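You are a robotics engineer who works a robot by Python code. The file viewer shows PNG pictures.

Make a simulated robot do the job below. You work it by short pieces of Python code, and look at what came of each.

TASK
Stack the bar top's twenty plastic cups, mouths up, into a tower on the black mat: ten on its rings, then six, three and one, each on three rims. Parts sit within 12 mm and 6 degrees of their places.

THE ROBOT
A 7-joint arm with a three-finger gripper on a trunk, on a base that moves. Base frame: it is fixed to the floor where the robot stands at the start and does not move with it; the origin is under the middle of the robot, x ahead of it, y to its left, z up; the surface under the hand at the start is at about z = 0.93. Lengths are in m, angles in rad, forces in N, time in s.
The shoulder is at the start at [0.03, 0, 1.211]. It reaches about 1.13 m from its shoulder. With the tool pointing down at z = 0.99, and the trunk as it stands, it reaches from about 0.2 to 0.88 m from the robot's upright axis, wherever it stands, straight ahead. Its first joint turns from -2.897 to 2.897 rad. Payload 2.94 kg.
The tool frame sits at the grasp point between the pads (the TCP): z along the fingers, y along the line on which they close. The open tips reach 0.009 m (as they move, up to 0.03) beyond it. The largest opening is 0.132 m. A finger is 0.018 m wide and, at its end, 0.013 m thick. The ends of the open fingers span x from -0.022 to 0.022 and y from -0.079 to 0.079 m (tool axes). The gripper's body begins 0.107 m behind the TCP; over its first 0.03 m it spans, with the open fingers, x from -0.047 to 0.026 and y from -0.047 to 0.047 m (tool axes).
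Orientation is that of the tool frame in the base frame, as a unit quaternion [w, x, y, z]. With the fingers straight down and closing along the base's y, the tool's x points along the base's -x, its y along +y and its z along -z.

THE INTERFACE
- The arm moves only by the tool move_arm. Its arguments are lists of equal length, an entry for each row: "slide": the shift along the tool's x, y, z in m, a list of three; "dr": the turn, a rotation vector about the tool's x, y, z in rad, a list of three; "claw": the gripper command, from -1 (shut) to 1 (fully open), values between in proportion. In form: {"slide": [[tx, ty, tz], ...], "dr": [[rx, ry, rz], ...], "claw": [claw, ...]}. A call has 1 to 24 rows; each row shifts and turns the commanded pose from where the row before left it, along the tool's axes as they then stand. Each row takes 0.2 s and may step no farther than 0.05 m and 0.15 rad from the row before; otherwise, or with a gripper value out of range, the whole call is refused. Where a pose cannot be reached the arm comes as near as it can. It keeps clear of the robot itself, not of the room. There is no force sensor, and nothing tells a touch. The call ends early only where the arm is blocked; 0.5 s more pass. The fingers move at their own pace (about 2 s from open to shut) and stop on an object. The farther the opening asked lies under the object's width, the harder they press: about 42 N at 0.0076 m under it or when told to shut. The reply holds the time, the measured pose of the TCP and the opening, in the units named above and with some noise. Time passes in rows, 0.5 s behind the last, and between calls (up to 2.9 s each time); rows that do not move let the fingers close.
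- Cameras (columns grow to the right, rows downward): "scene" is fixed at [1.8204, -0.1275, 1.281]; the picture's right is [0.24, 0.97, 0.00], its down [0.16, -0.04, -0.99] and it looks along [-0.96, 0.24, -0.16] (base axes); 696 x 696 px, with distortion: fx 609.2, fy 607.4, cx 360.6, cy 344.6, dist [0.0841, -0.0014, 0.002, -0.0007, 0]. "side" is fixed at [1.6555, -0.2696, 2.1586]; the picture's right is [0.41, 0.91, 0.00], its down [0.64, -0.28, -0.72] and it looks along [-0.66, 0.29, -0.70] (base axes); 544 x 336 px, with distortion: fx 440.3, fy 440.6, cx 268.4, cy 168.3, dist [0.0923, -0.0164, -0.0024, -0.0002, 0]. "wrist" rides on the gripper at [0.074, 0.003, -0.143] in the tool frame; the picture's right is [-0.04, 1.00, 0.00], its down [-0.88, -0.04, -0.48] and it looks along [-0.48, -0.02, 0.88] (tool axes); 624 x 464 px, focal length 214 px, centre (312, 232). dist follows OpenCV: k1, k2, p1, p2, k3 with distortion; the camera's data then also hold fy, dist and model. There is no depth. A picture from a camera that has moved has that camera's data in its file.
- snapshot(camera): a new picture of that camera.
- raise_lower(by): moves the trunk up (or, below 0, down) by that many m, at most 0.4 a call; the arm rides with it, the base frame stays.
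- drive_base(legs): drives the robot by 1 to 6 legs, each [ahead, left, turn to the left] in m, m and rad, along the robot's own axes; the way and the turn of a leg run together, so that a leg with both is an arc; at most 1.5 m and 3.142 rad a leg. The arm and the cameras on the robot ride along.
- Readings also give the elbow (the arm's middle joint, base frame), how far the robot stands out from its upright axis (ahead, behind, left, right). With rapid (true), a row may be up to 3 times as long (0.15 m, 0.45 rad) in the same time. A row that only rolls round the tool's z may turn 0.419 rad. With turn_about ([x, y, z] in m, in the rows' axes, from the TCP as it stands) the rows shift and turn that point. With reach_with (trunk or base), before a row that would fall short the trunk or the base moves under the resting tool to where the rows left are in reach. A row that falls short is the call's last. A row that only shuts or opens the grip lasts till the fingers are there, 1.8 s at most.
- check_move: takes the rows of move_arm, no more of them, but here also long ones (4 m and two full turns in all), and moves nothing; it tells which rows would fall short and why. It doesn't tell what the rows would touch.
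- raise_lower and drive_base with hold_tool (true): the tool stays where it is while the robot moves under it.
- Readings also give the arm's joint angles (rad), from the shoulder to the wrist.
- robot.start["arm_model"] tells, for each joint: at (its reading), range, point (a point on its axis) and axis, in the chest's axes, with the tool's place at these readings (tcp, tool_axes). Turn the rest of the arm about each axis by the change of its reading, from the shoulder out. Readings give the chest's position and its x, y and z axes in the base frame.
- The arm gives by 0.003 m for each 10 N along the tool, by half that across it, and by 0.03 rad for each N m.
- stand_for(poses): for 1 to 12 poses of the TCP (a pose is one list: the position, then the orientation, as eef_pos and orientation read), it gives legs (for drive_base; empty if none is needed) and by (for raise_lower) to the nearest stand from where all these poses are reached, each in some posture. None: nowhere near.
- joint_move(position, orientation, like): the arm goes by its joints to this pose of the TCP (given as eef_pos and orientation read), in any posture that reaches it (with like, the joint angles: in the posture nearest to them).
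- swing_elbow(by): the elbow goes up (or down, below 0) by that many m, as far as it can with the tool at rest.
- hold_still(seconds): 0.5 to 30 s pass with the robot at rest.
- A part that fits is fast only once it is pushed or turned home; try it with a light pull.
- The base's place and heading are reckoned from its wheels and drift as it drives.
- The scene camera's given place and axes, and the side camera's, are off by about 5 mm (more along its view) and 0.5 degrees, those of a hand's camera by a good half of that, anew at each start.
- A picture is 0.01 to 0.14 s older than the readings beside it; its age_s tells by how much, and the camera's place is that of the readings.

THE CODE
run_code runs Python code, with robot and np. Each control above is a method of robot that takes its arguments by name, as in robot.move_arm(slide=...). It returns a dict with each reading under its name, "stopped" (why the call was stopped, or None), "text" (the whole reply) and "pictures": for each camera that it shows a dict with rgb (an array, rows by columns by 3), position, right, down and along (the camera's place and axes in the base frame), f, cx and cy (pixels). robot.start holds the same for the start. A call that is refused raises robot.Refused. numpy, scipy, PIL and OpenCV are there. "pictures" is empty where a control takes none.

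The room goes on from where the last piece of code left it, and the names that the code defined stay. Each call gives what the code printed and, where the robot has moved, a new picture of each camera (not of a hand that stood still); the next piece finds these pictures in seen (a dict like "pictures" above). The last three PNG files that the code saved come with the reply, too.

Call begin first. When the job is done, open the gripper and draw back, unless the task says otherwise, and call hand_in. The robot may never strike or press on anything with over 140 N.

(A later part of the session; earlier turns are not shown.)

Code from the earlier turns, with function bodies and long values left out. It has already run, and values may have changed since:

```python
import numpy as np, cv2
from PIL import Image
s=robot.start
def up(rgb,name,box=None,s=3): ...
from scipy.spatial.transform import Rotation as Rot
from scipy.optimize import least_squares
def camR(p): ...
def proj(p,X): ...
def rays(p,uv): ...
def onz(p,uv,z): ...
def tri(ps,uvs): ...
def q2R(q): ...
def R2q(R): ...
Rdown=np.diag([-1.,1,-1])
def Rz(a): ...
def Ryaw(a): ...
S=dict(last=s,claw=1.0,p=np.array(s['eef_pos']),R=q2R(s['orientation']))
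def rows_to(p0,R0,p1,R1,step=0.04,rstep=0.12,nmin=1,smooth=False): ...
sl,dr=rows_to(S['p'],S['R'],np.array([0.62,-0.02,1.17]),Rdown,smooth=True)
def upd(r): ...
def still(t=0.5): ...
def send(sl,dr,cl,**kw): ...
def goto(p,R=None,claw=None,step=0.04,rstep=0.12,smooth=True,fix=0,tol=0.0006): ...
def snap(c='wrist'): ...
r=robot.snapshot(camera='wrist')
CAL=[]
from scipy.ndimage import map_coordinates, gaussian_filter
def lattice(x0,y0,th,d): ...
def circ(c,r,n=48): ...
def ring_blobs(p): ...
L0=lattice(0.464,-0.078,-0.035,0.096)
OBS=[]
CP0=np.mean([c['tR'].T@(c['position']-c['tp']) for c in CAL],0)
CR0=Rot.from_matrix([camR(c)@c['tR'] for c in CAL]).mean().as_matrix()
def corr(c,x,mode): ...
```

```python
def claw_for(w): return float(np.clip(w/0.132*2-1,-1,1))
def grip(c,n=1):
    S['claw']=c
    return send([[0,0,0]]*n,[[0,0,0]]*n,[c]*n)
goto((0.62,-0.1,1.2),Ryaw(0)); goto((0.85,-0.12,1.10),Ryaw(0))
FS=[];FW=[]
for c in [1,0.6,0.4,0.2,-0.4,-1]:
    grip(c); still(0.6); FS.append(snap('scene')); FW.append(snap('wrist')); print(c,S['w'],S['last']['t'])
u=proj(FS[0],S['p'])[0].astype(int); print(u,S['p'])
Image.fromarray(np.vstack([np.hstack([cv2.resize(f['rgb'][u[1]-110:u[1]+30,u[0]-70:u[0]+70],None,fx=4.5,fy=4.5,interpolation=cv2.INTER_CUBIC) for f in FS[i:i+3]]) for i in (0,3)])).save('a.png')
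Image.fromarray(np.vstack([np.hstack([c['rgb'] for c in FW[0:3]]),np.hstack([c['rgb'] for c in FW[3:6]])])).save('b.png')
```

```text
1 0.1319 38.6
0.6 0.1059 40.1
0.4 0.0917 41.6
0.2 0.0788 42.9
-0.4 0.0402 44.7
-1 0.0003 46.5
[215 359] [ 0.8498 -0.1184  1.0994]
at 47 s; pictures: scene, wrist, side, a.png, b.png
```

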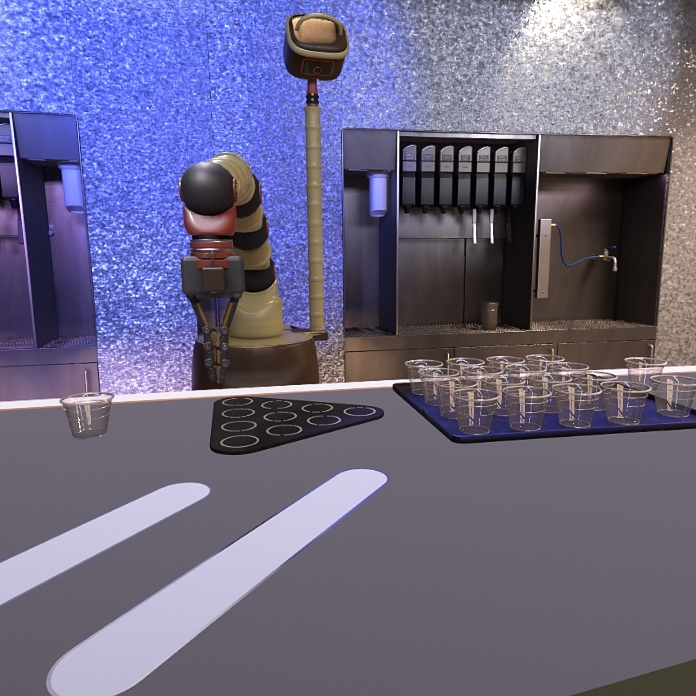

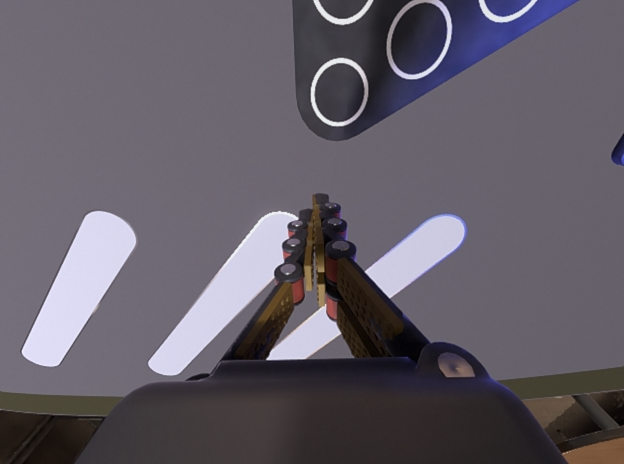

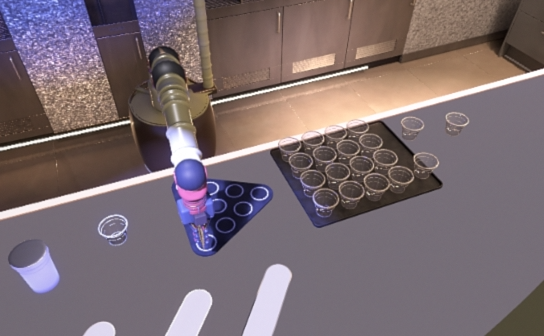

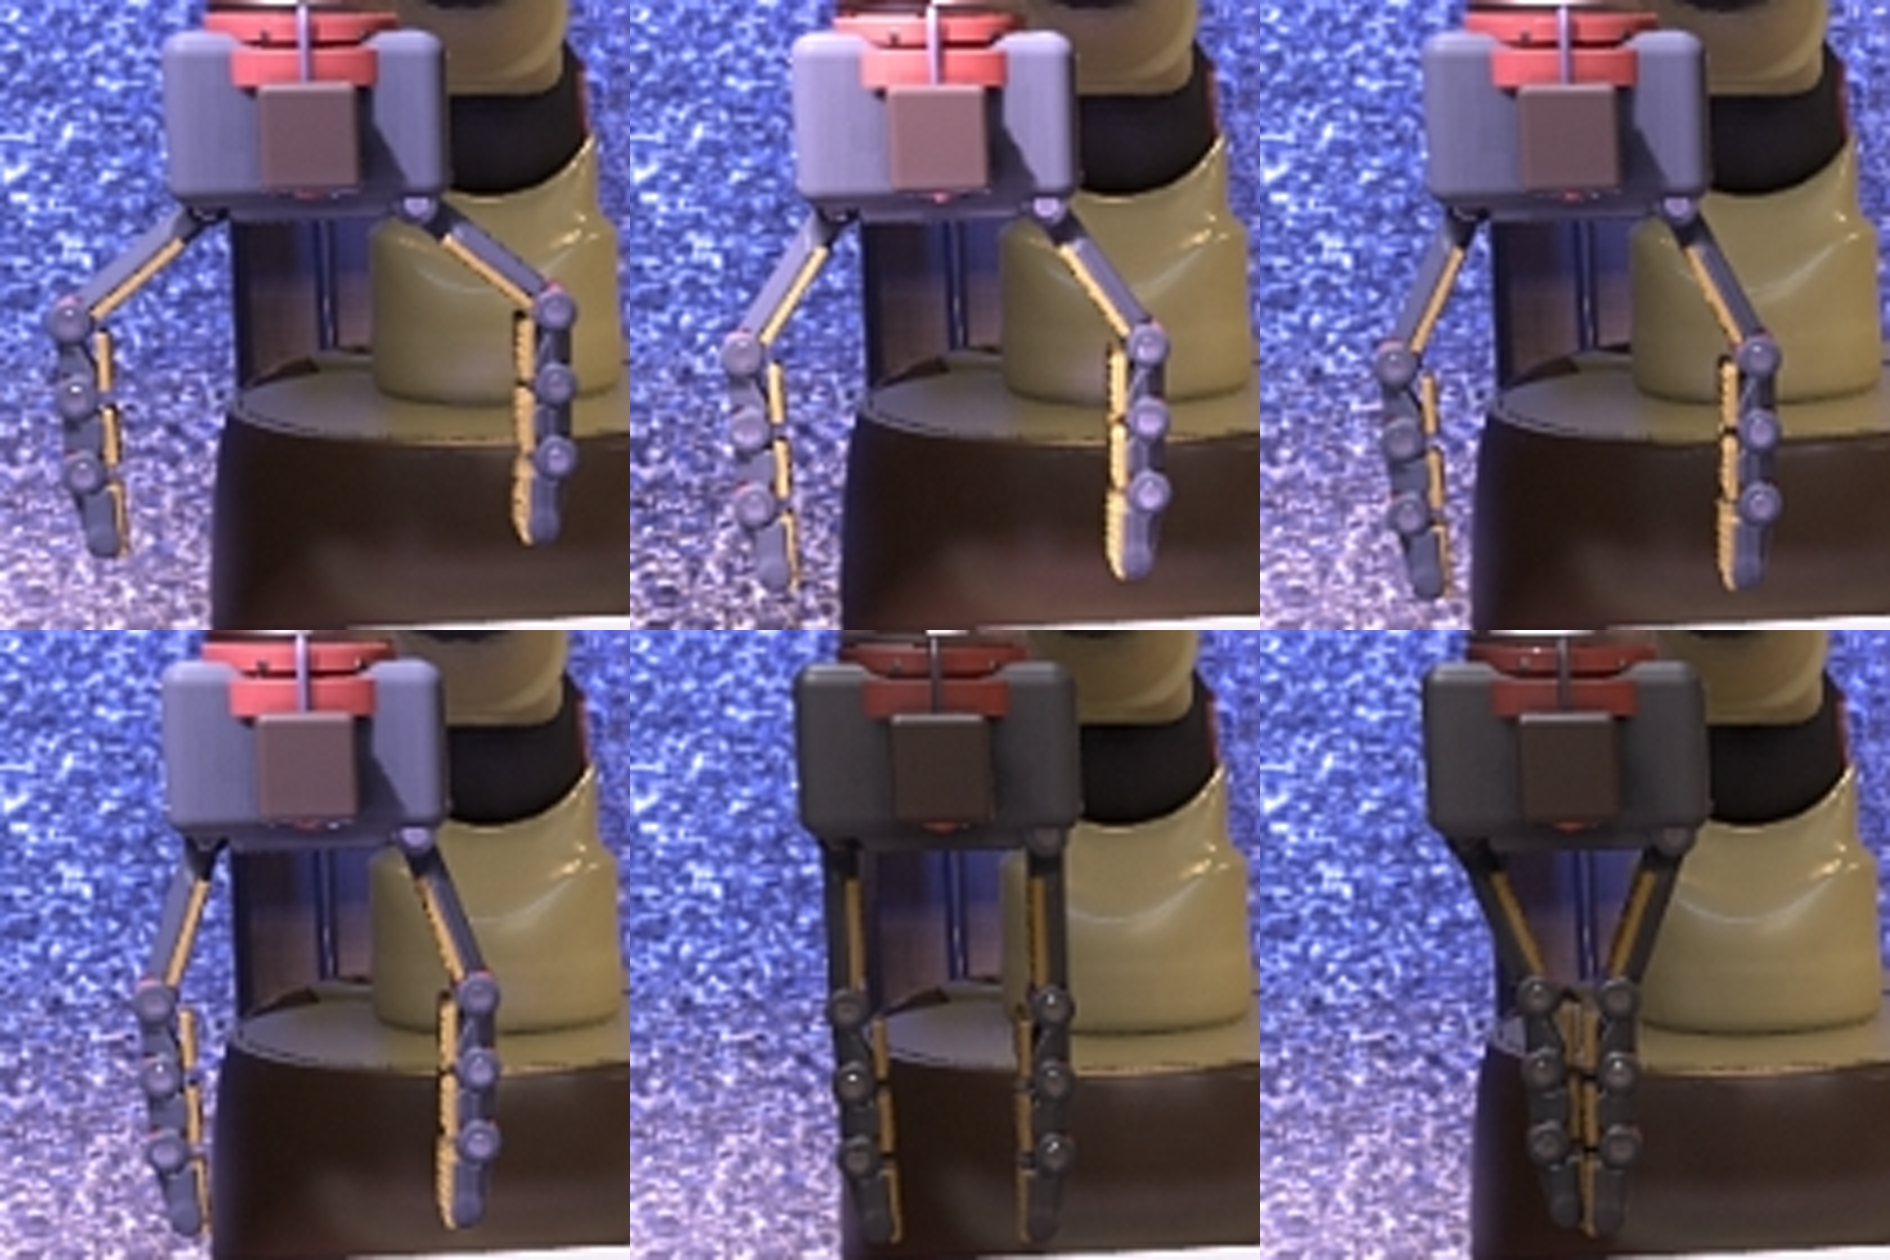

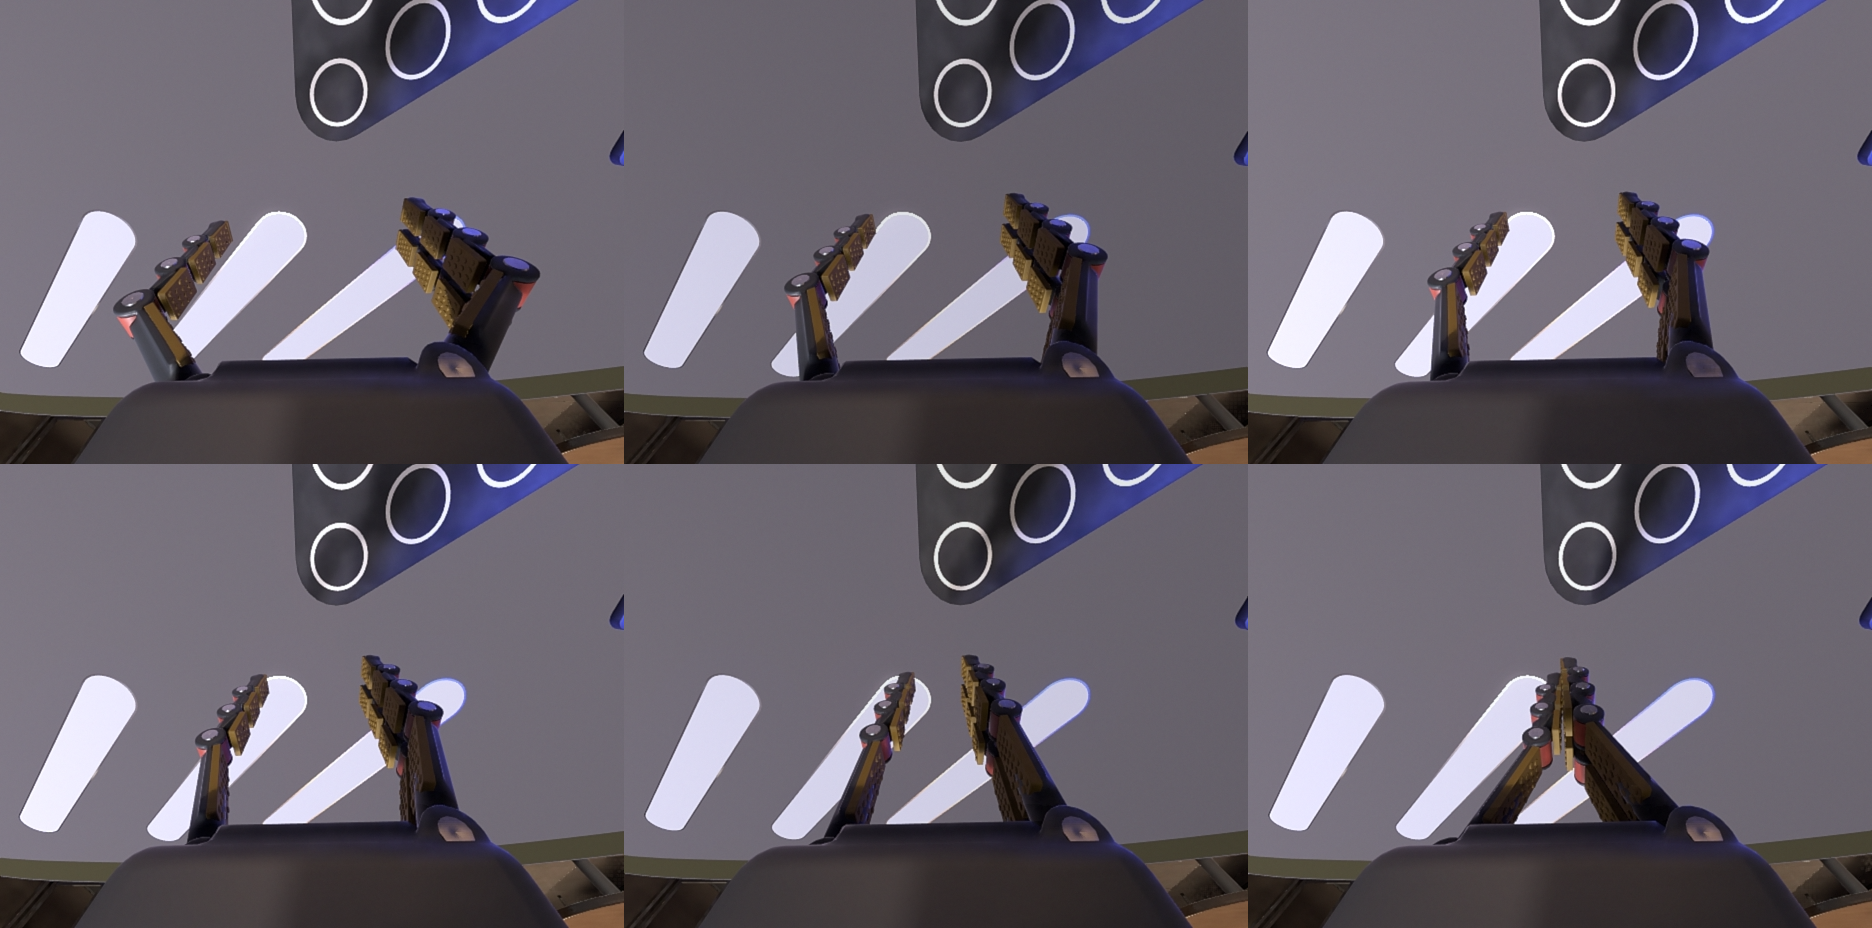

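```python
grip(1.0)
def Rt(yaw,tx=0,ty=0): return Ryaw(yaw)@Rot.from_rotvec(np.radians([tx,ty,0])).as_matrix()
for p,a in [((0.68,0.0,1.10),(0,0,25)),((0.60,0.0,1.10),(0,0,-20)),((0.62,-0.03,1.10),(0,25,0)),((0.62,0.03,1.10),(0,-25,0)),((0.6,0.03,1.08),(90,0,20)),((0.56,0.04,1.10),(135,0,0)),((0.56,0.0,1.04),(160,0,0)),((0.62,0.0,1.04),(30,0,0)),((0.62,-0.04,1.02),(-60,0,0)),((0.54,-0.04,1.10),(-150,0,0)),((0.62,0.0,1.2),(-30,0,10))]:
    if abs(a[0]-np.degrees(np.arctan2(-S['R'][1,0],-S['R'][0,0])))>150: goto(S['p'],Ryaw(0))
    goto(p,Rt(*a)); still(0.8); CAL.append(snap()); print(p,a,S['p']-p,S['last']['joint angles'],S['last']['t'])
```

```text
(0.68, 0.0, 1.1) (0, 0, 25) [-0.0014  0.0005 -0.001 ] [0.0, 0.749, 0.201, 1.025, -0.002, 1.599, 0.003] 51.9
(0.6, 0.0, 1.1) (0, 0, -20) [-0.0006 -0.0012  0.0014] [0.003, -0.002, 0.529, 1.806, 0.0, 0.461, 0.0] 55.5
(0.62, -0.03, 1.1) (0, 25, 0) [ 0.0023 -0.0001  0.0002] [-0.138, 0.276, 0.449, 1.517, -0.517, 1.016, 0.442] 58.3
(0.62, 0.03, 1.1) (0, -25, 0) [-0.0019 -0.0014 -0.0013] [0.143, 0.278, 0.445, 1.52, 0.506, 1.026, -0.44] 61.8
(0.6, 0.03, 1.08) (90, 0, 20) [0.0007 0.0012 0.0007] [-0.208, 0.255, 0.469, 1.546, -0.405, 0.983, -1.119] 66.6
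(0.56, 0.04, 1.1) (135, 0, 0) [ 0.0009  0.0009 -0.0005] [-0.075, 0.119, 0.449, 1.698, 0.0, 0.871, -2.279] 69.9
(0.56, 0.0, 1.04) (160, 0, 0) [-0.0009 -0.0016 -0.0008] [0.003, 0.169, 0.508, 1.71, -0.002, 0.747, -2.798] 72.6
(0.62, 0.0, 1.04) (30, 0, 0) [0.0017 0.002  0.0013] [0.0, 0.304, 0.466, 1.541, -0.003, 0.829, -0.52] 78.3
(0.62, -0.04, 1.02) (-60, 0, 0) [-0.002  -0.001  -0.0018] [0.072, 0.314, 0.49, 1.548, -0.002, 0.777, 0.976] 82.8
(0.54, -0.04, 1.1) (-150, 0, 0) [ 0.0013 -0.001   0.    ] [0.086, 0.068, 0.473, 1.733, 0.01, 0.864, 2.522] 87.3
(0.62, 0.0, 1.2) (-30, 0, 10) [-0.0006 -0.0007  0.0004] [0.04, 0.297, 0.307, 1.361, 0.086, 1.328, 0.459] 92.7
at 93 s; pictures: scene, wrist, side
```

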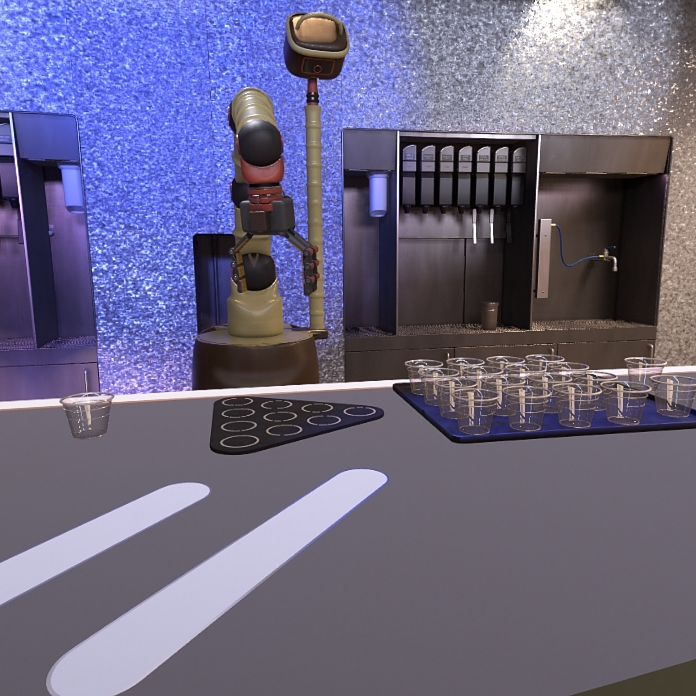

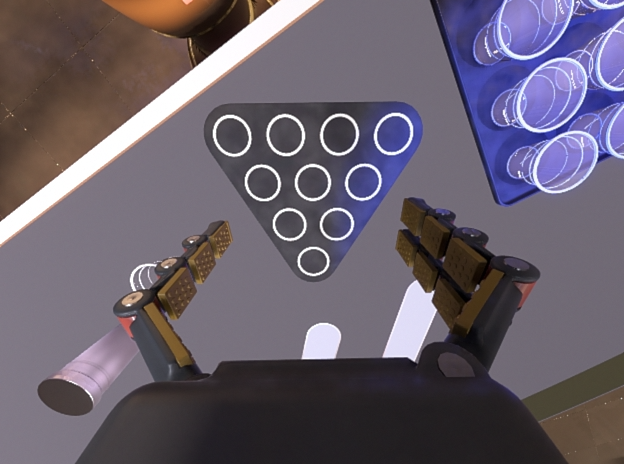

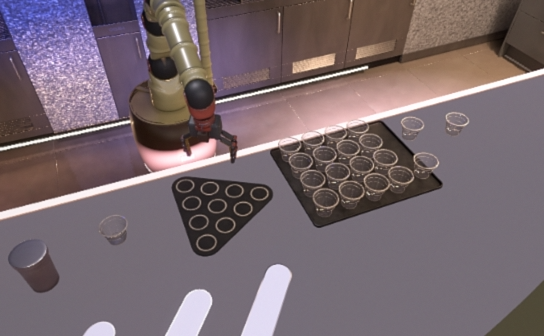

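```python
OBS=[]
for k,c in enumerate(CAL):
    for b in ring_blobs(c):
        X=onz(c,b,0.935)[:,:2]; m=X.mean(0); j=np.argmin(np.linalg.norm(L0-m,axis=1))
        if np.linalg.norm(L0[j]-m)<0.025: OBS.append((k,j,b))
print(len(OBS))
CP0=np.mean([c['tR'].T@(c['position']-c['tp']) for c in CAL],0)
CR0=Rot.from_matrix([camR(c)@c['tR'] for c in CAL]).mean().as_matrix()
print(CP0, np.std([c['tR'].T@(c['position']-c['tp']) for c in CAL],0))
for mode in ['eef','cam']:
    def res(x):
        L=lattice(*x[6:10]); o=[]
        cs=[corr(c,x,mode) for c in CAL]
        for c in cs: c['f']=c['f']*(1+x[14])
        for k,j,b in OBS:
            X=onz(cs[k],b+x[12:14],x[10])[:,:2]; o.append(np.linalg.norm(X-L[j],axis=1)-x[11])
        return np.r_[np.concatenate(o)*1000,x[:3]/0.003*5,x[3:6]/0.005*5,(x[12:14]-0.5)/0.3*5,x[14]/0.01*5]
    f=least_squares(res,np.r_[np.zeros(6),0.464,-0.078,-0.035,0.096,0.933,0.03,0,0,0],x_scale=0.01,loss='soft_l1')
    print(mode,f.x,np.std(f.fun))
x=f.x; L=lattice(*x[6:10])
for k,c in enumerate(CAL):
    q=corr(c,x,'cam'); q['f']*=1+x[14]; E=[]
    for kk,j,b in OBS:
        if kk==k:
            X=onz(q,b+x[12:14],x[10])[:,:2]
            g=least_squares(lambda y:np.linalg.norm(X-y[:2],axis=1)-y[2],np.r_[L[j],0.03]).x; E.append(np.r_[g[:2]-L[j],g[2]])
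    if E: print(k,len(E),np.mean(E,0)*1000,np.std(E,0)*1000)
```

```text
140
[ 0.0737  0.003  -0.1437] [0.0011 0.0012 0.0011]
eef [-0.0029 -0.0045  0.      0.0022 -0.0011  0.006   0.4633 -0.0756 -0.0284  0.0963  0.9374  0.032   1.369   0.8785  0.0001] 0.6949113062370244
cam [ 0.0006 -0.0025 -0.0011  0.0016  0.0022  0.0056  0.4633 -0.0757 -0.0319  0.0958  0.941   0.0318 -0.8185  0.1709 -0.0018] 0.6558951255376233
0 10 [-0.0666 -0.4498 31.8496] [0.0552 0.2286 0.0298]
1 8 [ 0.2363  0.6468 31.8188] [0.0795 0.1348 0.0281]
2 9 [-0.1253  0.6284 31.7505] [0.2381 0.1992 0.0468]
3 9 [ 0.3583 -1.1029 31.7412] [0.0726 0.3578 0.0365]
4 10 [ 0.3927  0.3783 31.883 ] [0.2383 0.1287 0.0378]
5 8 [ 0.5726  0.6214 31.8758] [0.0705 0.2283 0.032 ]
6 5 [ 0.2457 -0.3448 31.8514] [0.1628 0.1697 0.0133]
7 9 [-0.2376 -0.1708 31.8474] [0.1127 0.0591 0.0486]
8 8 [-0.6416 -0.2154 31.6905] [0.336  0.2511 0.0346]
9 7 [-0.0641 -0.5822 31.7984] [0.1709 0.327  0.0984]
10 7 [-0.82   -0.4254 31.6941] [0.3076 0.3418 0.0528]
11 10 [-0.8537 -0.4004 31.719 ] [0.2364 0.3526 0.0476]
12 7 [-0.4985 -0.009  31.8339] [0.1089 0.0793 0.0272]
13 6 [ 0.2604  1.1718 31.7695] [0.2568 0.04   0.0143]
14 6 [ 0.9578 -0.3105 31.9941] [0.4061 0.2508 0.0253]
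15 5 [-0.5167  0.4655 31.7887] [0.1472 0.145  0.0205]
16 6 [-0.2094 -0.7836 31.8497] [0.1204 0.2547 0.0328]
17 10 [ 1.0686  0.0274 31.8954] [0.138  0.3166 0.0234]
at 93 s; pictures: none, as the robot has not moved
```

```python
def avgpose(c):
    R2=camR(c).T@CR0; p2=c['position']-R2@CP0
    R=Rot.from_matrix([R2,c['tR']]).mean().as_matrix()
    return (p2+c['tp'])/2,R
def mkcam(tp,tR,x,rgb=None):
    R=CR0@tR.T; q=dict(position=tp+tR@CP0+R.T@x[:3],f=213.5,cx=311.5,cy=231.5,rgb=rgb,tp=tp,tR=tR)
    q['right'],q['down'],q['along']=Rot.from_rotvec(x[3:6]).as_matrix()@R; return q
AP=[avgpose(c) for c in CAL]; n=len(CAL)
OB2=[(k,j,b[::3]) for k,j,b in OBS]
def res(x):
    L=lattice(*x[6:10]); o=[]; d=x[12:].reshape(n,6)
    cs=[mkcam(p+dd[:3],R@Rot.from_rotvec(dd[3:]).as_matrix(),x) for (p,R),dd in zip(AP,d)]
    for k,j,b in OB2:
        X=onz(cs[k],b,x[10])[:,:2]; o.append(np.linalg.norm(X-L[j],axis=1)-x[11])
    return np.r_[np.concatenate(o)/0.0003,x[:3]/0.003,x[3:6]/0.005,d[:,:3].ravel()/0.0006,d[:,3:].ravel()/0.0012]
f=least_squares(res,np.r_[np.zeros(6),0.464,-0.076,-0.032,0.096,0.938,0.032,np.zeros(6*n)],x_scale=0.01,loss='soft_l1')
print(f.x[:12],np.std(f.fun)); print(np.sqrt(np.diag(np.linalg.inv(f.jac.T@f.jac)))[:12]); print(np.std(f.x[12:].reshape(n,6),0))
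XC=f.x[:6].copy(); LAT=f.x[6:10].copy(); ZM=f.x[10]; RINGS=lattice(*LAT); print(RINGS)
def wc(c):
    p,R=avgpose(c); return mkcam(p,R,XC,c['rgb'])
V=[]
for p,a in [((0.60,-0.25,1.16),0),((0.60,-0.36,1.12),0),((0.66,-0.36,1.08),0),((0.59,-0.36,1.06),0),((0.53,-0.36,1.08),0)]:
    goto(p,Ryaw(a)); still(); V.append(wc(snap()))
Image.fromarray(np.vstack([np.hstack([c['rgb'] for c in V[1:3]]),np.hstack([c['rgb'] for c in V[3:5]])])).resize((1872,1392),Image.BICUBIC).save('a.png')
```

```text
[-0.0012 -0.0041 -0.0004  0.0037  0.0017  0.0045  0.4636 -0.0752 -0.0318  0.0957  0.9396  0.0318] 0.3753201443162271
[0.0002 0.0004 0.0008 0.0004 0.0008 0.0015 0.0005 0.0004 0.0017 0.0003 0.001  0.0001]
[0.0004 0.0003 0.0005 0.0004 0.0005 0.0004]
[[ 0.4636 -0.0752]
 [ 0.5593 -0.0783]
 [ 0.655  -0.0813]
 [ 0.7507 -0.0844]
 [ 0.5141  0.0061]
 [ 0.6098  0.0031]
 [ 0.7055  0.    ]
 [ 0.5646  0.0875]
 [ 0.6603  0.0844]
 [ 0.615   0.1688]]
at 105 s; pictures: scene, wrist, side, a.png
```

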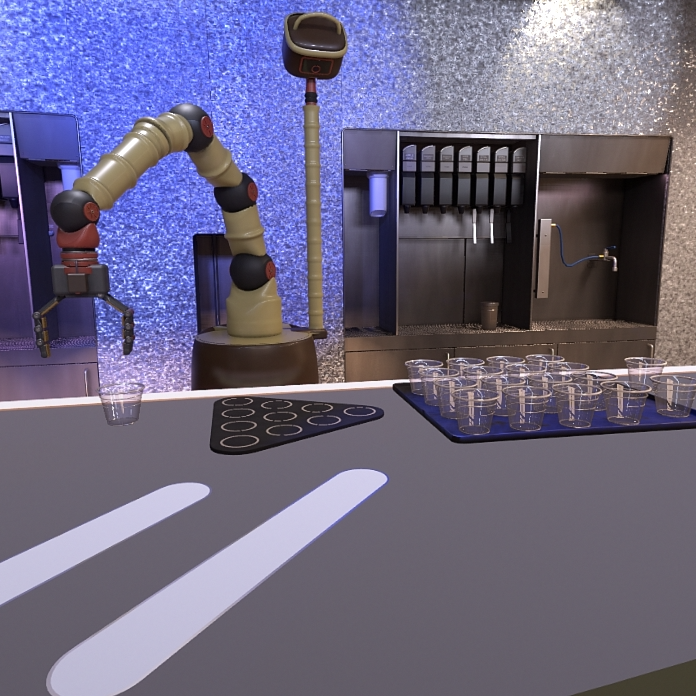

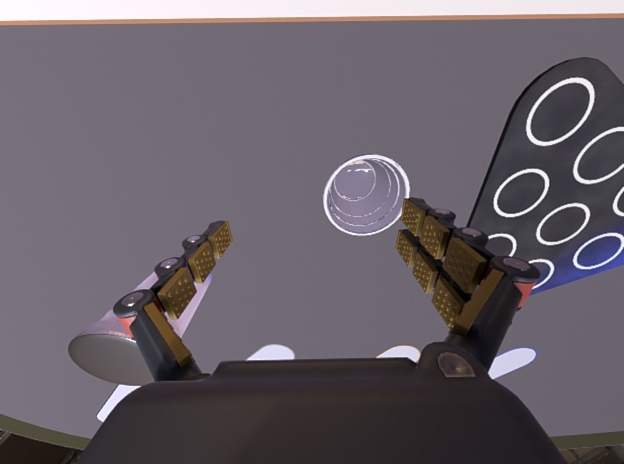

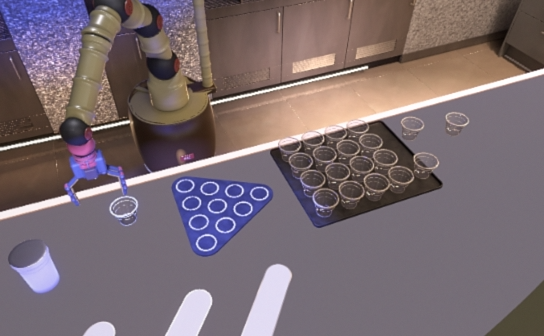

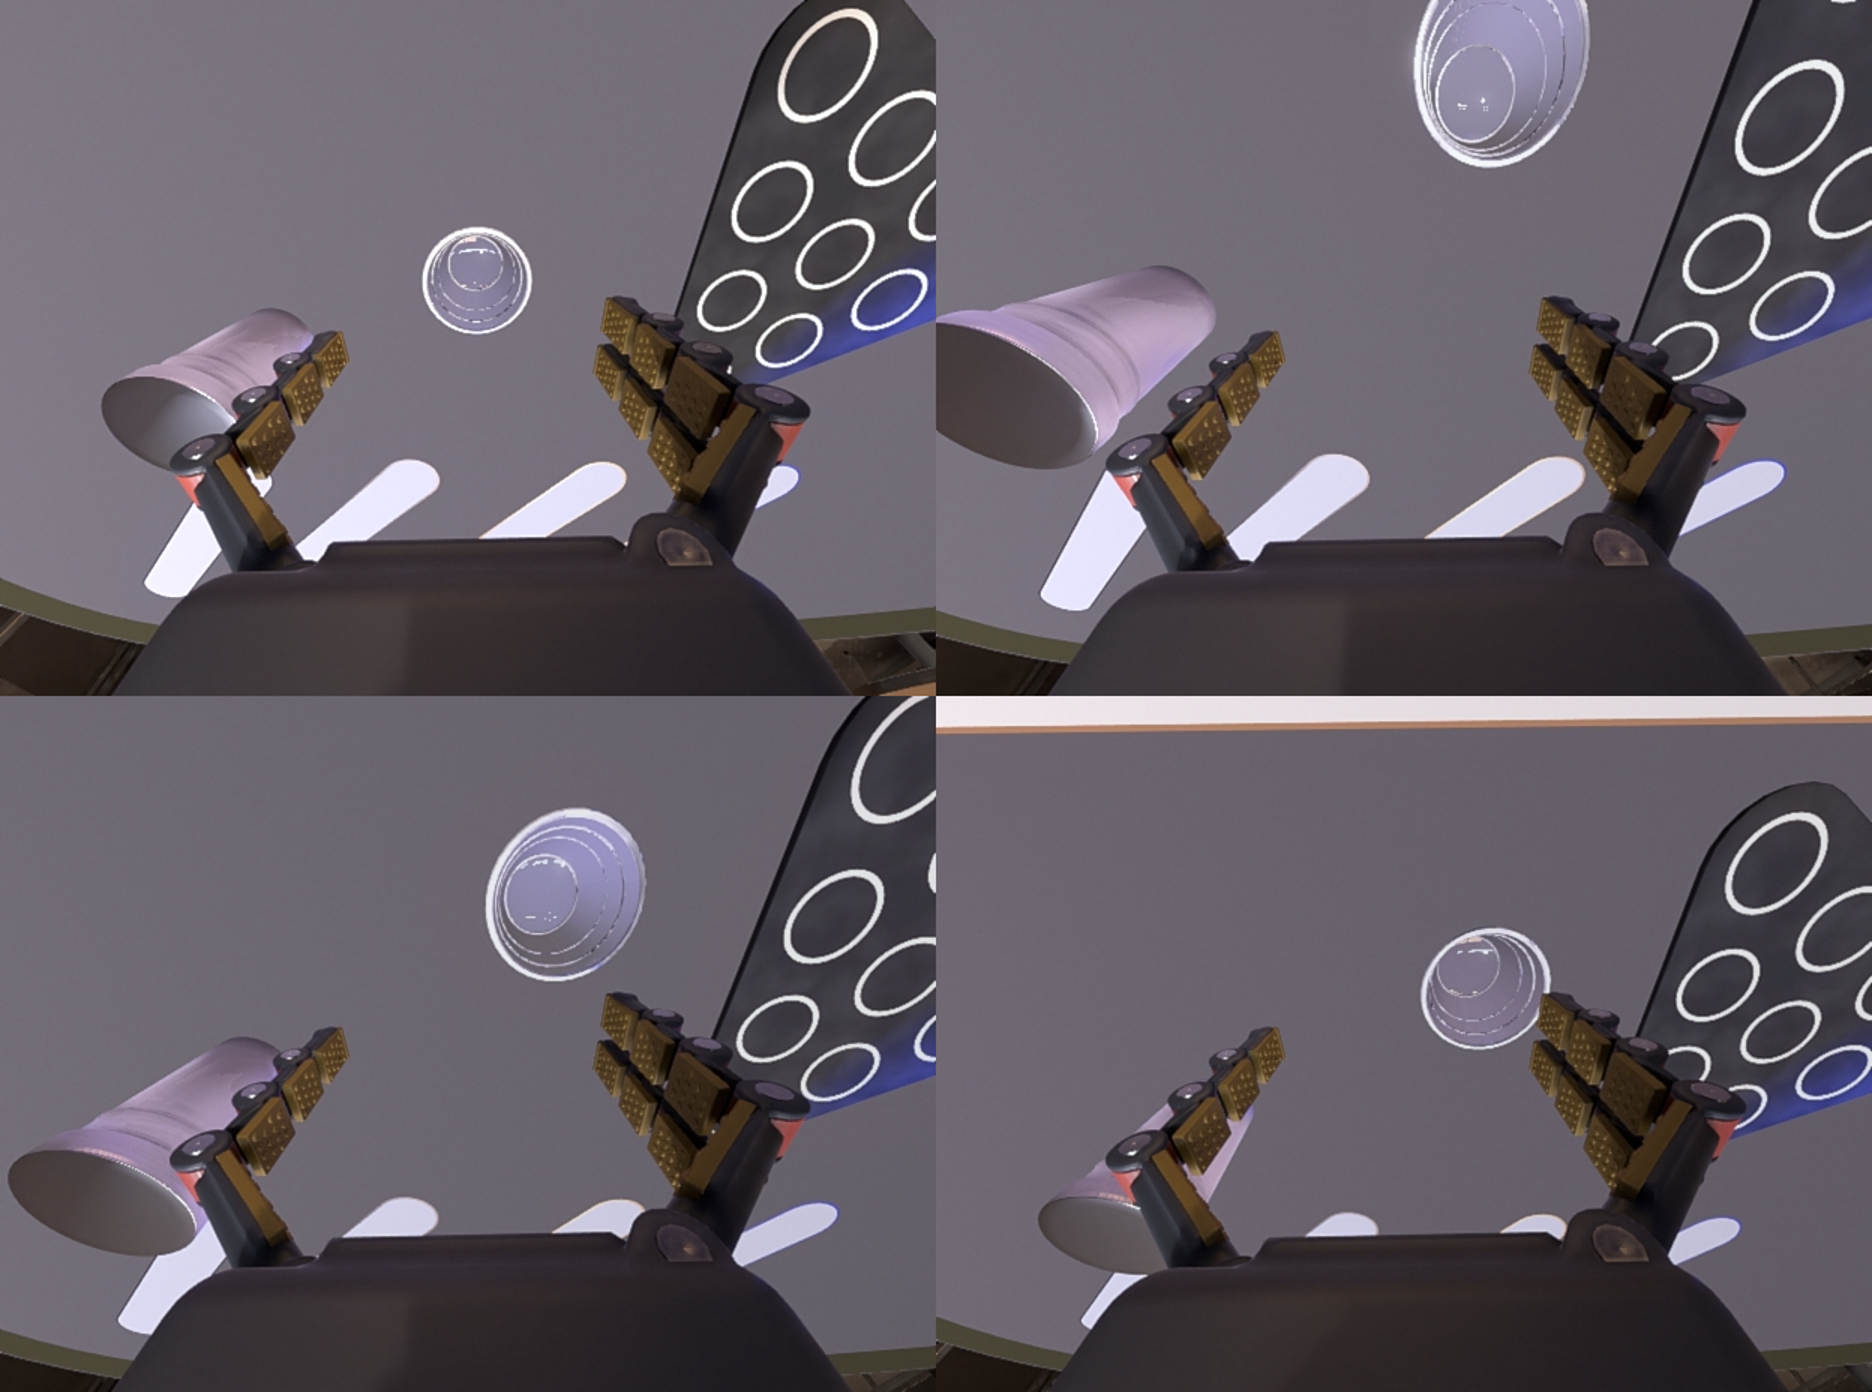

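```python
def ridge_img(rgb):
    g=rgb.astype(float).mean(2); return gaussian_filter(g,0.7)-gaussian_filter(g,3.0)
def rim_pts(c,ctr,r,n=72,win=4.0,thr=8,mask=None,img=None):
    """ridge points near the projected circle"""
    g=c.get('ri')
    if g is None: g=c['ri']=ridge_img(c['rgb'])
    uv=proj(c,circ(ctr,r,n)); tn=np.roll(uv,-1,0)-np.roll(uv,1,0); nr=np.c_[tn[:,1],-tn[:,0]]; nr/=np.linalg.norm(nr,axis=1,keepdims=True)
    t=np.arange(-win,win+0.01,0.25); H,W=g.shape
    v=map_coordinates(g,[uv[:,1,None]+t*nr[:,1,None],uv[:,0,None]+t*nr[:,0,None]],order=1)
    i=v.argmax(1); m=v.max(1)
    ok=(m>thr)&(i>0)&(i<len(t)-1)&(uv[:,0]>3)&(uv[:,0]<W-4)&(uv[:,1]>3)&(uv[:,1]<H-4)
    w=np.clip(v-0.5*m[:,None],0,None)*(np.abs(t[None]-t[i][:,None])<3.5); tt=(w@t)/np.maximum(w.sum(1),1e-9)
    P=uv+nr*tt[:,None]
    if mask is not None: ok&=~mask[np.clip(P[:,1].round().astype(int),0,H-1),np.clip(P[:,0].round().astype(int),0,W-1)]
    return P[ok]
def search(c,ctr,r,rad=0.03,st=0.002,mask=None):
    g=c.get('ri')
    if g is None: g=c['ri']=ridge_img(c['rgb'])
    g=np.clip(g,-10,25)
    if mask is not None: g=g*(~mask)
    a=np.arange(-rad,rad+1e-9,st); D=np.array([(i,j,0) for i in a for j in a]); C=circ(ctr,r,60)
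    uv=proj(c,(D[:,None]+C[None]).reshape(-1,3))
    v=map_coordinates(g,[uv[:,1],uv[:,0]],order=1).reshape(len(D),-1).mean(1); k=v.argmax()
    return np.array(ctr)+D[k],v[k]
for c in [CAL[0],CAL[5],CAL[6],CAL[15]]:
    print('old',search(wc(c),(0.57,-0.33,1.003),0.045,rad=0.07))
for c in V: print(c['tp'],search(c,(0.57,-0.33,1.003),0.045,rad=0.07))
```

```text
old (array([ 0.606, -0.352,  1.003]), np.float64(24.053318284227455))
old (array([ 0.606, -0.352,  1.003]), np.float64(17.58150863845395))
old (array([ 0.606, -0.35 ,  1.003]), np.float64(22.696940267626143))
old (array([ 0.556, -0.298,  1.003]), np.float64(3.547702115907755))
[ 0.6005 -0.2513  1.1607] (array([ 0.604, -0.352,  1.003]), np.float64(20.123052245783658))
[ 0.5998 -0.3585  1.1216] (array([ 0.604, -0.354,  1.003]), np.float64(17.96398594079853))
[ 0.6581 -0.359   1.0793] (array([ 0.532, -0.306,  1.003]), np.float64(11.92883380132298))
[ 0.5913 -0.3607  1.0621] (array([ 0.534, -0.304,  1.003]), np.float64(17.352873380704676))
[ 0.5304 -0.3606  1.0789] (array([ 0.534, -0.304,  1.003]), np.float64(17.312835913310845))
at 105 s; pictures: none, as the robot has not moved
```

```python
# mask of the gripper in the wrist picture (per opening), drawn from geometry-free differences
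def gmask(w):
    m=np.zeros((464,624),np.uint8)
    cv2.fillPoly(m,[np.array([(70,464),(120,385),(205,372),(215,356),(418,352),(430,338),(470,340),(495,372),(575,464)])],1)
    s=(0.132-w)/0.04
    L=np.array([(234,218),(236,240),(190,318),(205,380),(155,385),(108,310),(150,258),(182,232),(215,218)],float)
    Rr=np.array([(400,194),(425,196),(490,228),(543,262),(540,300),(500,375),(445,345),(394,255)],float)
    L2=np.array([(262,209),(264,232),(232,298),(225,380),(180,385),(176,272),(200,240),(222,220),(245,209)],float)
    R2=np.array([(369,189),(392,190),(435,212),(465,240),(464,275),(470,350),(405,355),(365,245)],float)
    cv2.fillPoly(m,[(L+(L2-L)*s).astype(np.int32)],1); cv2.fillPoly(m,[(Rr+(R2-Rr)*s).astype(np.int32)],1)
    return cv2.dilate(m,np.ones((5,5),np.uint8))>0
def fitcirc(views,ctr,r,free='xyzr',wins=(4,2.5),thr=8,w=0.132):
    x=np.r_[ctr,r].astype(float); idx=['xyzr'.index(a) for a in free]
    for win in wins:
        pts=[rim_pts(c,x[:3],x[3],win=win,thr=thr,mask=gmask(c.get('w') or w) if c['f']<300 else None) for c in views]
        def res(y):
            xx=x.copy(); xx[idx]=y
            return np.concatenate([(np.linalg.norm(onz(c,p,xx[2])[:,:2]-xx[:2],axis=1)-xx[3])*1000 for c,p in zip(views,pts) if len(p)])
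        f=least_squares(res,x[idx],x_scale=0.001,loss='cauchy',f_scale=0.5); x[idx]=f.x
    return x,np.median(np.abs(f.fun)),[len(p) for p in pts]
for p,a in [((0.53,-0.24,1.06),0),((0.53,-0.33,1.07),-90),((0.53,-0.28,1.06),70),((0.534,-0.304,1.06),0)]:
    goto(p,Ryaw(a)); still(); V.append(wc(snap()))
print(fitcirc(V[3:],(0.534,-0.304,1.003),0.045))
print(fitcirc(V[:2]+[wc(CAL[i]) for i in (0,5,6)],(0.604,-0.353,1.003),0.045))
print([search(c,(0.534,-0.304,0.937),0.028,rad=0.004,st=0.001) for c in V[3:]])
print(fitcirc(V[3:],(0.534,-0.304,0.937),0.028,wins=(3,2)))
up(V[-1]['rgb'],'a.png',(200,60,440,300),s=5)
```

```text
(array([ 0.5342, -0.3043,  1.0023,  0.0439]), np.float64(0.2585461430963387), [72, 63, 62, 70, 72, 72])
(array([ 0.6058, -0.3533,  1.0015,  0.0441]), np.float64(0.40816020025303756), [72, 72, 72, 39, 55])
[(array([ 0.534, -0.304,  0.937]), np.float64(11.255479107880715)), (array([ 0.533, -0.305,  0.937]), np.float64(12.338652468797871)), (array([ 0.532, -0.303,  0.937]), np.float64(13.405782188655929)), (array([ 0.534, -0.304,  0.937]), np.float64(8.224244966016398)), (array([ 0.534, -0.305,  0.937]), np.float64(13.035551653982004)), (array([ 0.535, -0.303,  0.937]), np.float64(12.271373278769524))]
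(array([ 0.5341, -0.3043,  0.9336,  0.0273]), np.float64(0.3282689045436358), [66, 62, 58, 61, 67, 62])
at 122 s; pictures: scene, wrist, side, a.png
```

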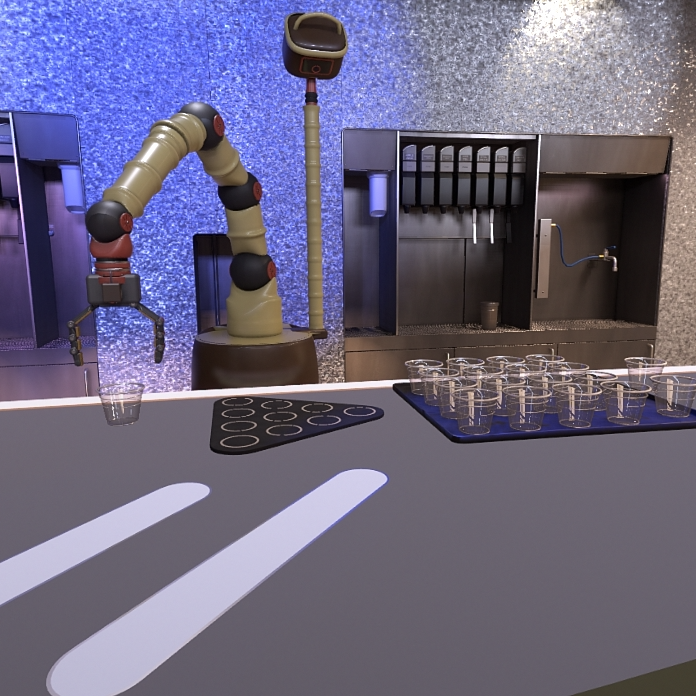

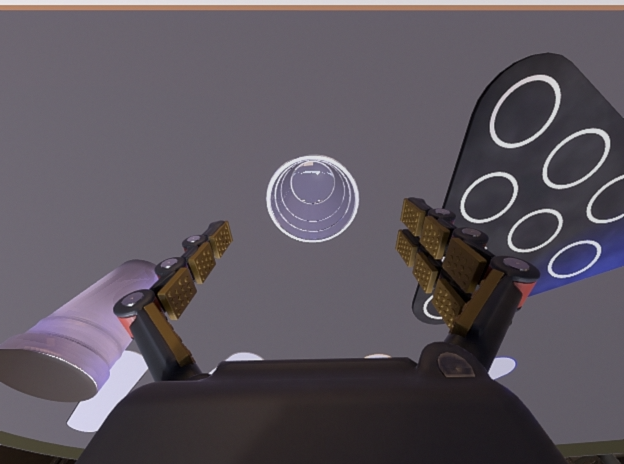

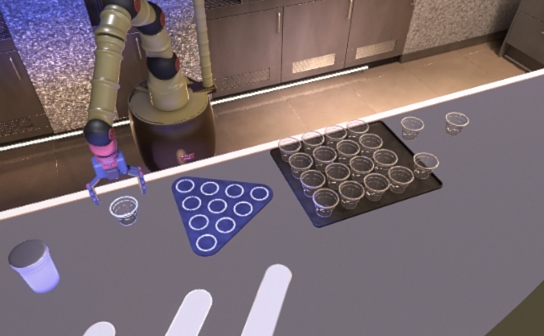

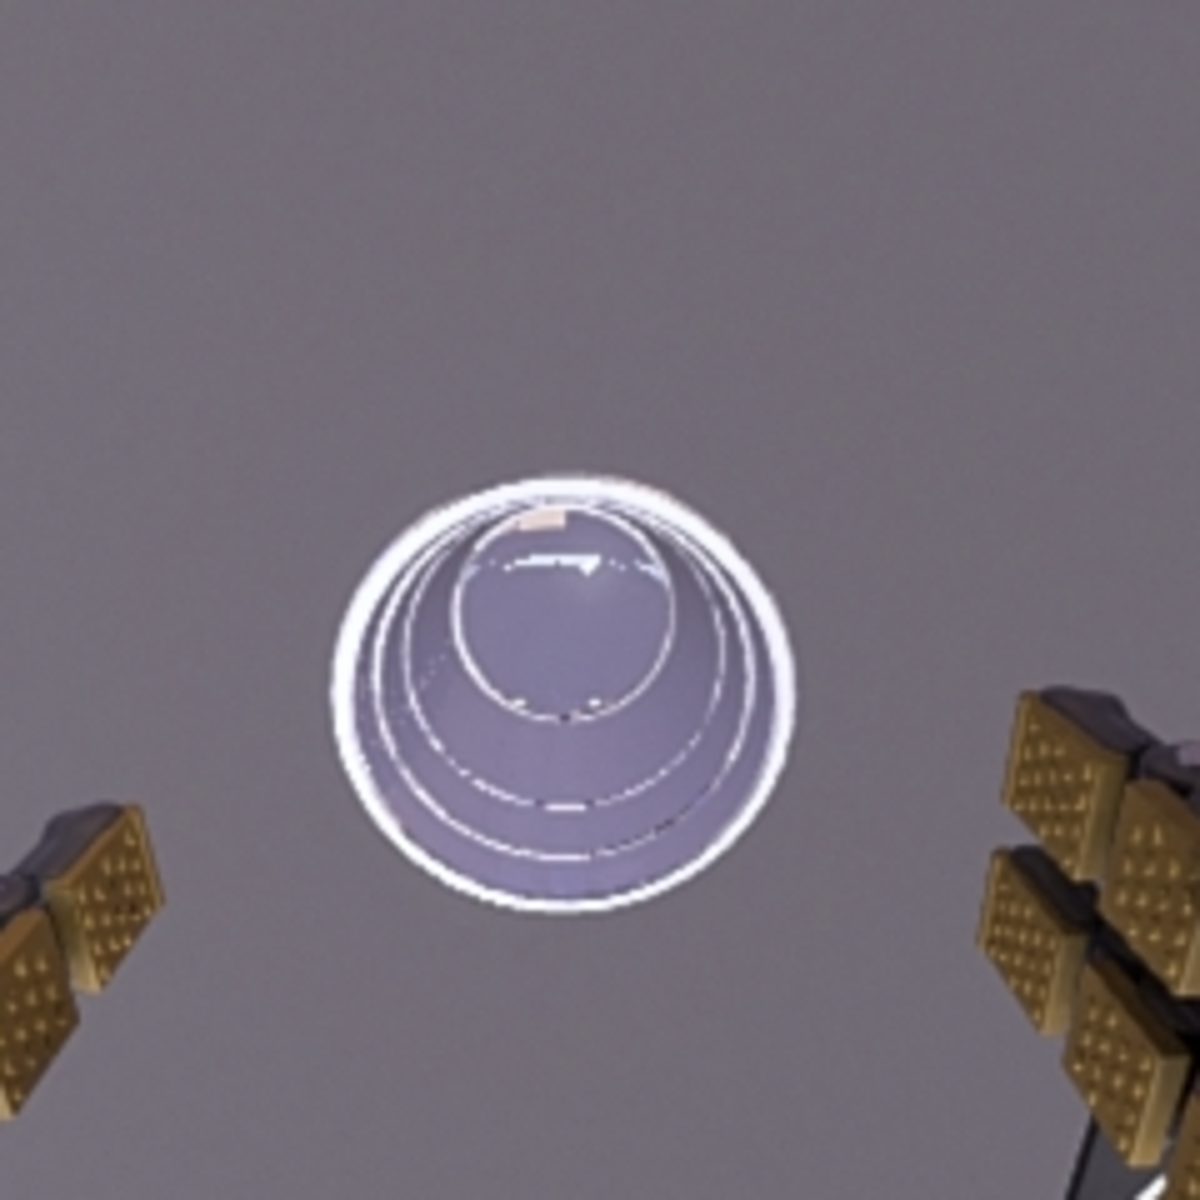

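```python
RR=0.044; RB=0.0273; HH=0.0687   # rim centre-line radius, base radius, rim line above base line
TIP=0.0237
def look():
    c=snap(); q=wc(c); q['w']=S['w']; S['p']=q['tp'].copy(); S['R']=q['tR'].copy(); return q
def setw(w,extra=0.0):
    grip(claw_for(w)); 
    if extra: still(extra)
def find(c,guess,rad=0.012):
    m=gmask(c['w']); g,sc=search(c,guess,RR,rad=rad,st=0.0015,mask=m)
    x,e,n=fitcirc([c],g,RR,free='xy',wins=(3.5,2.5)); return x[:3],sc,e,n[0]
def draw(c,circles,name,box=None,s=3):
    im=cv2.resize(c['rgb'],None,fx=s,fy=s,interpolation=cv2.INTER_CUBIC)
    for C in circles:
        for u in proj(c,C):
            if np.all(np.abs(u)<5000): cv2.circle(im,tuple(((u+0.5)*s-0.5).round().astype(int).tolist()),1,(255,0,0),-1)
    if box: im=im[int(box[1]*s):int(box[3]*s),int(box[0]*s):int(box[2]*s)]
    if name: Image.fromarray(im).save(name)
    return im
setw(0.108,0.5)
goto((0.534,-0.304,1.05),Ryaw(0)); c=look()
g,sc,e,n=find(c,(0.534,-0.304,1.0023)); print(g,sc,e,n,c['tp'])
assert sc>10
goto(g+[0,0,TIP-0.011],Ryaw(0),step=0.012); c1=look(); print(find(c1,g),c1['tp'])
setw(0.089,0.7); c2=look(); print(S['w'],find(c2,g),c2['tp'])
Image.fromarray(np.hstack([draw(k,[circ(g,RR)],None,(180,100,460,340),3) for k in (c1,c2)])).save('a.png')
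```

```text
[ 0.5331 -0.304   1.0023] 24.58179121169689 0.20478591506532806 72 [ 0.533  -0.3052  1.0495]
(array([ 0.5343, -0.3034,  1.0023]), np.float64(24.849821041729808), np.float64(0.11741226617377476), 72) [ 0.5329 -0.3035  1.0163]
0.0899 (array([ 0.5339, -0.3044,  1.0023]), np.float64(16.01672220247136), np.float64(0.4211531050452577), 54) [ 0.5332 -0.3046  1.0157]
at 127 s; pictures: scene, wrist, side, a.png
```

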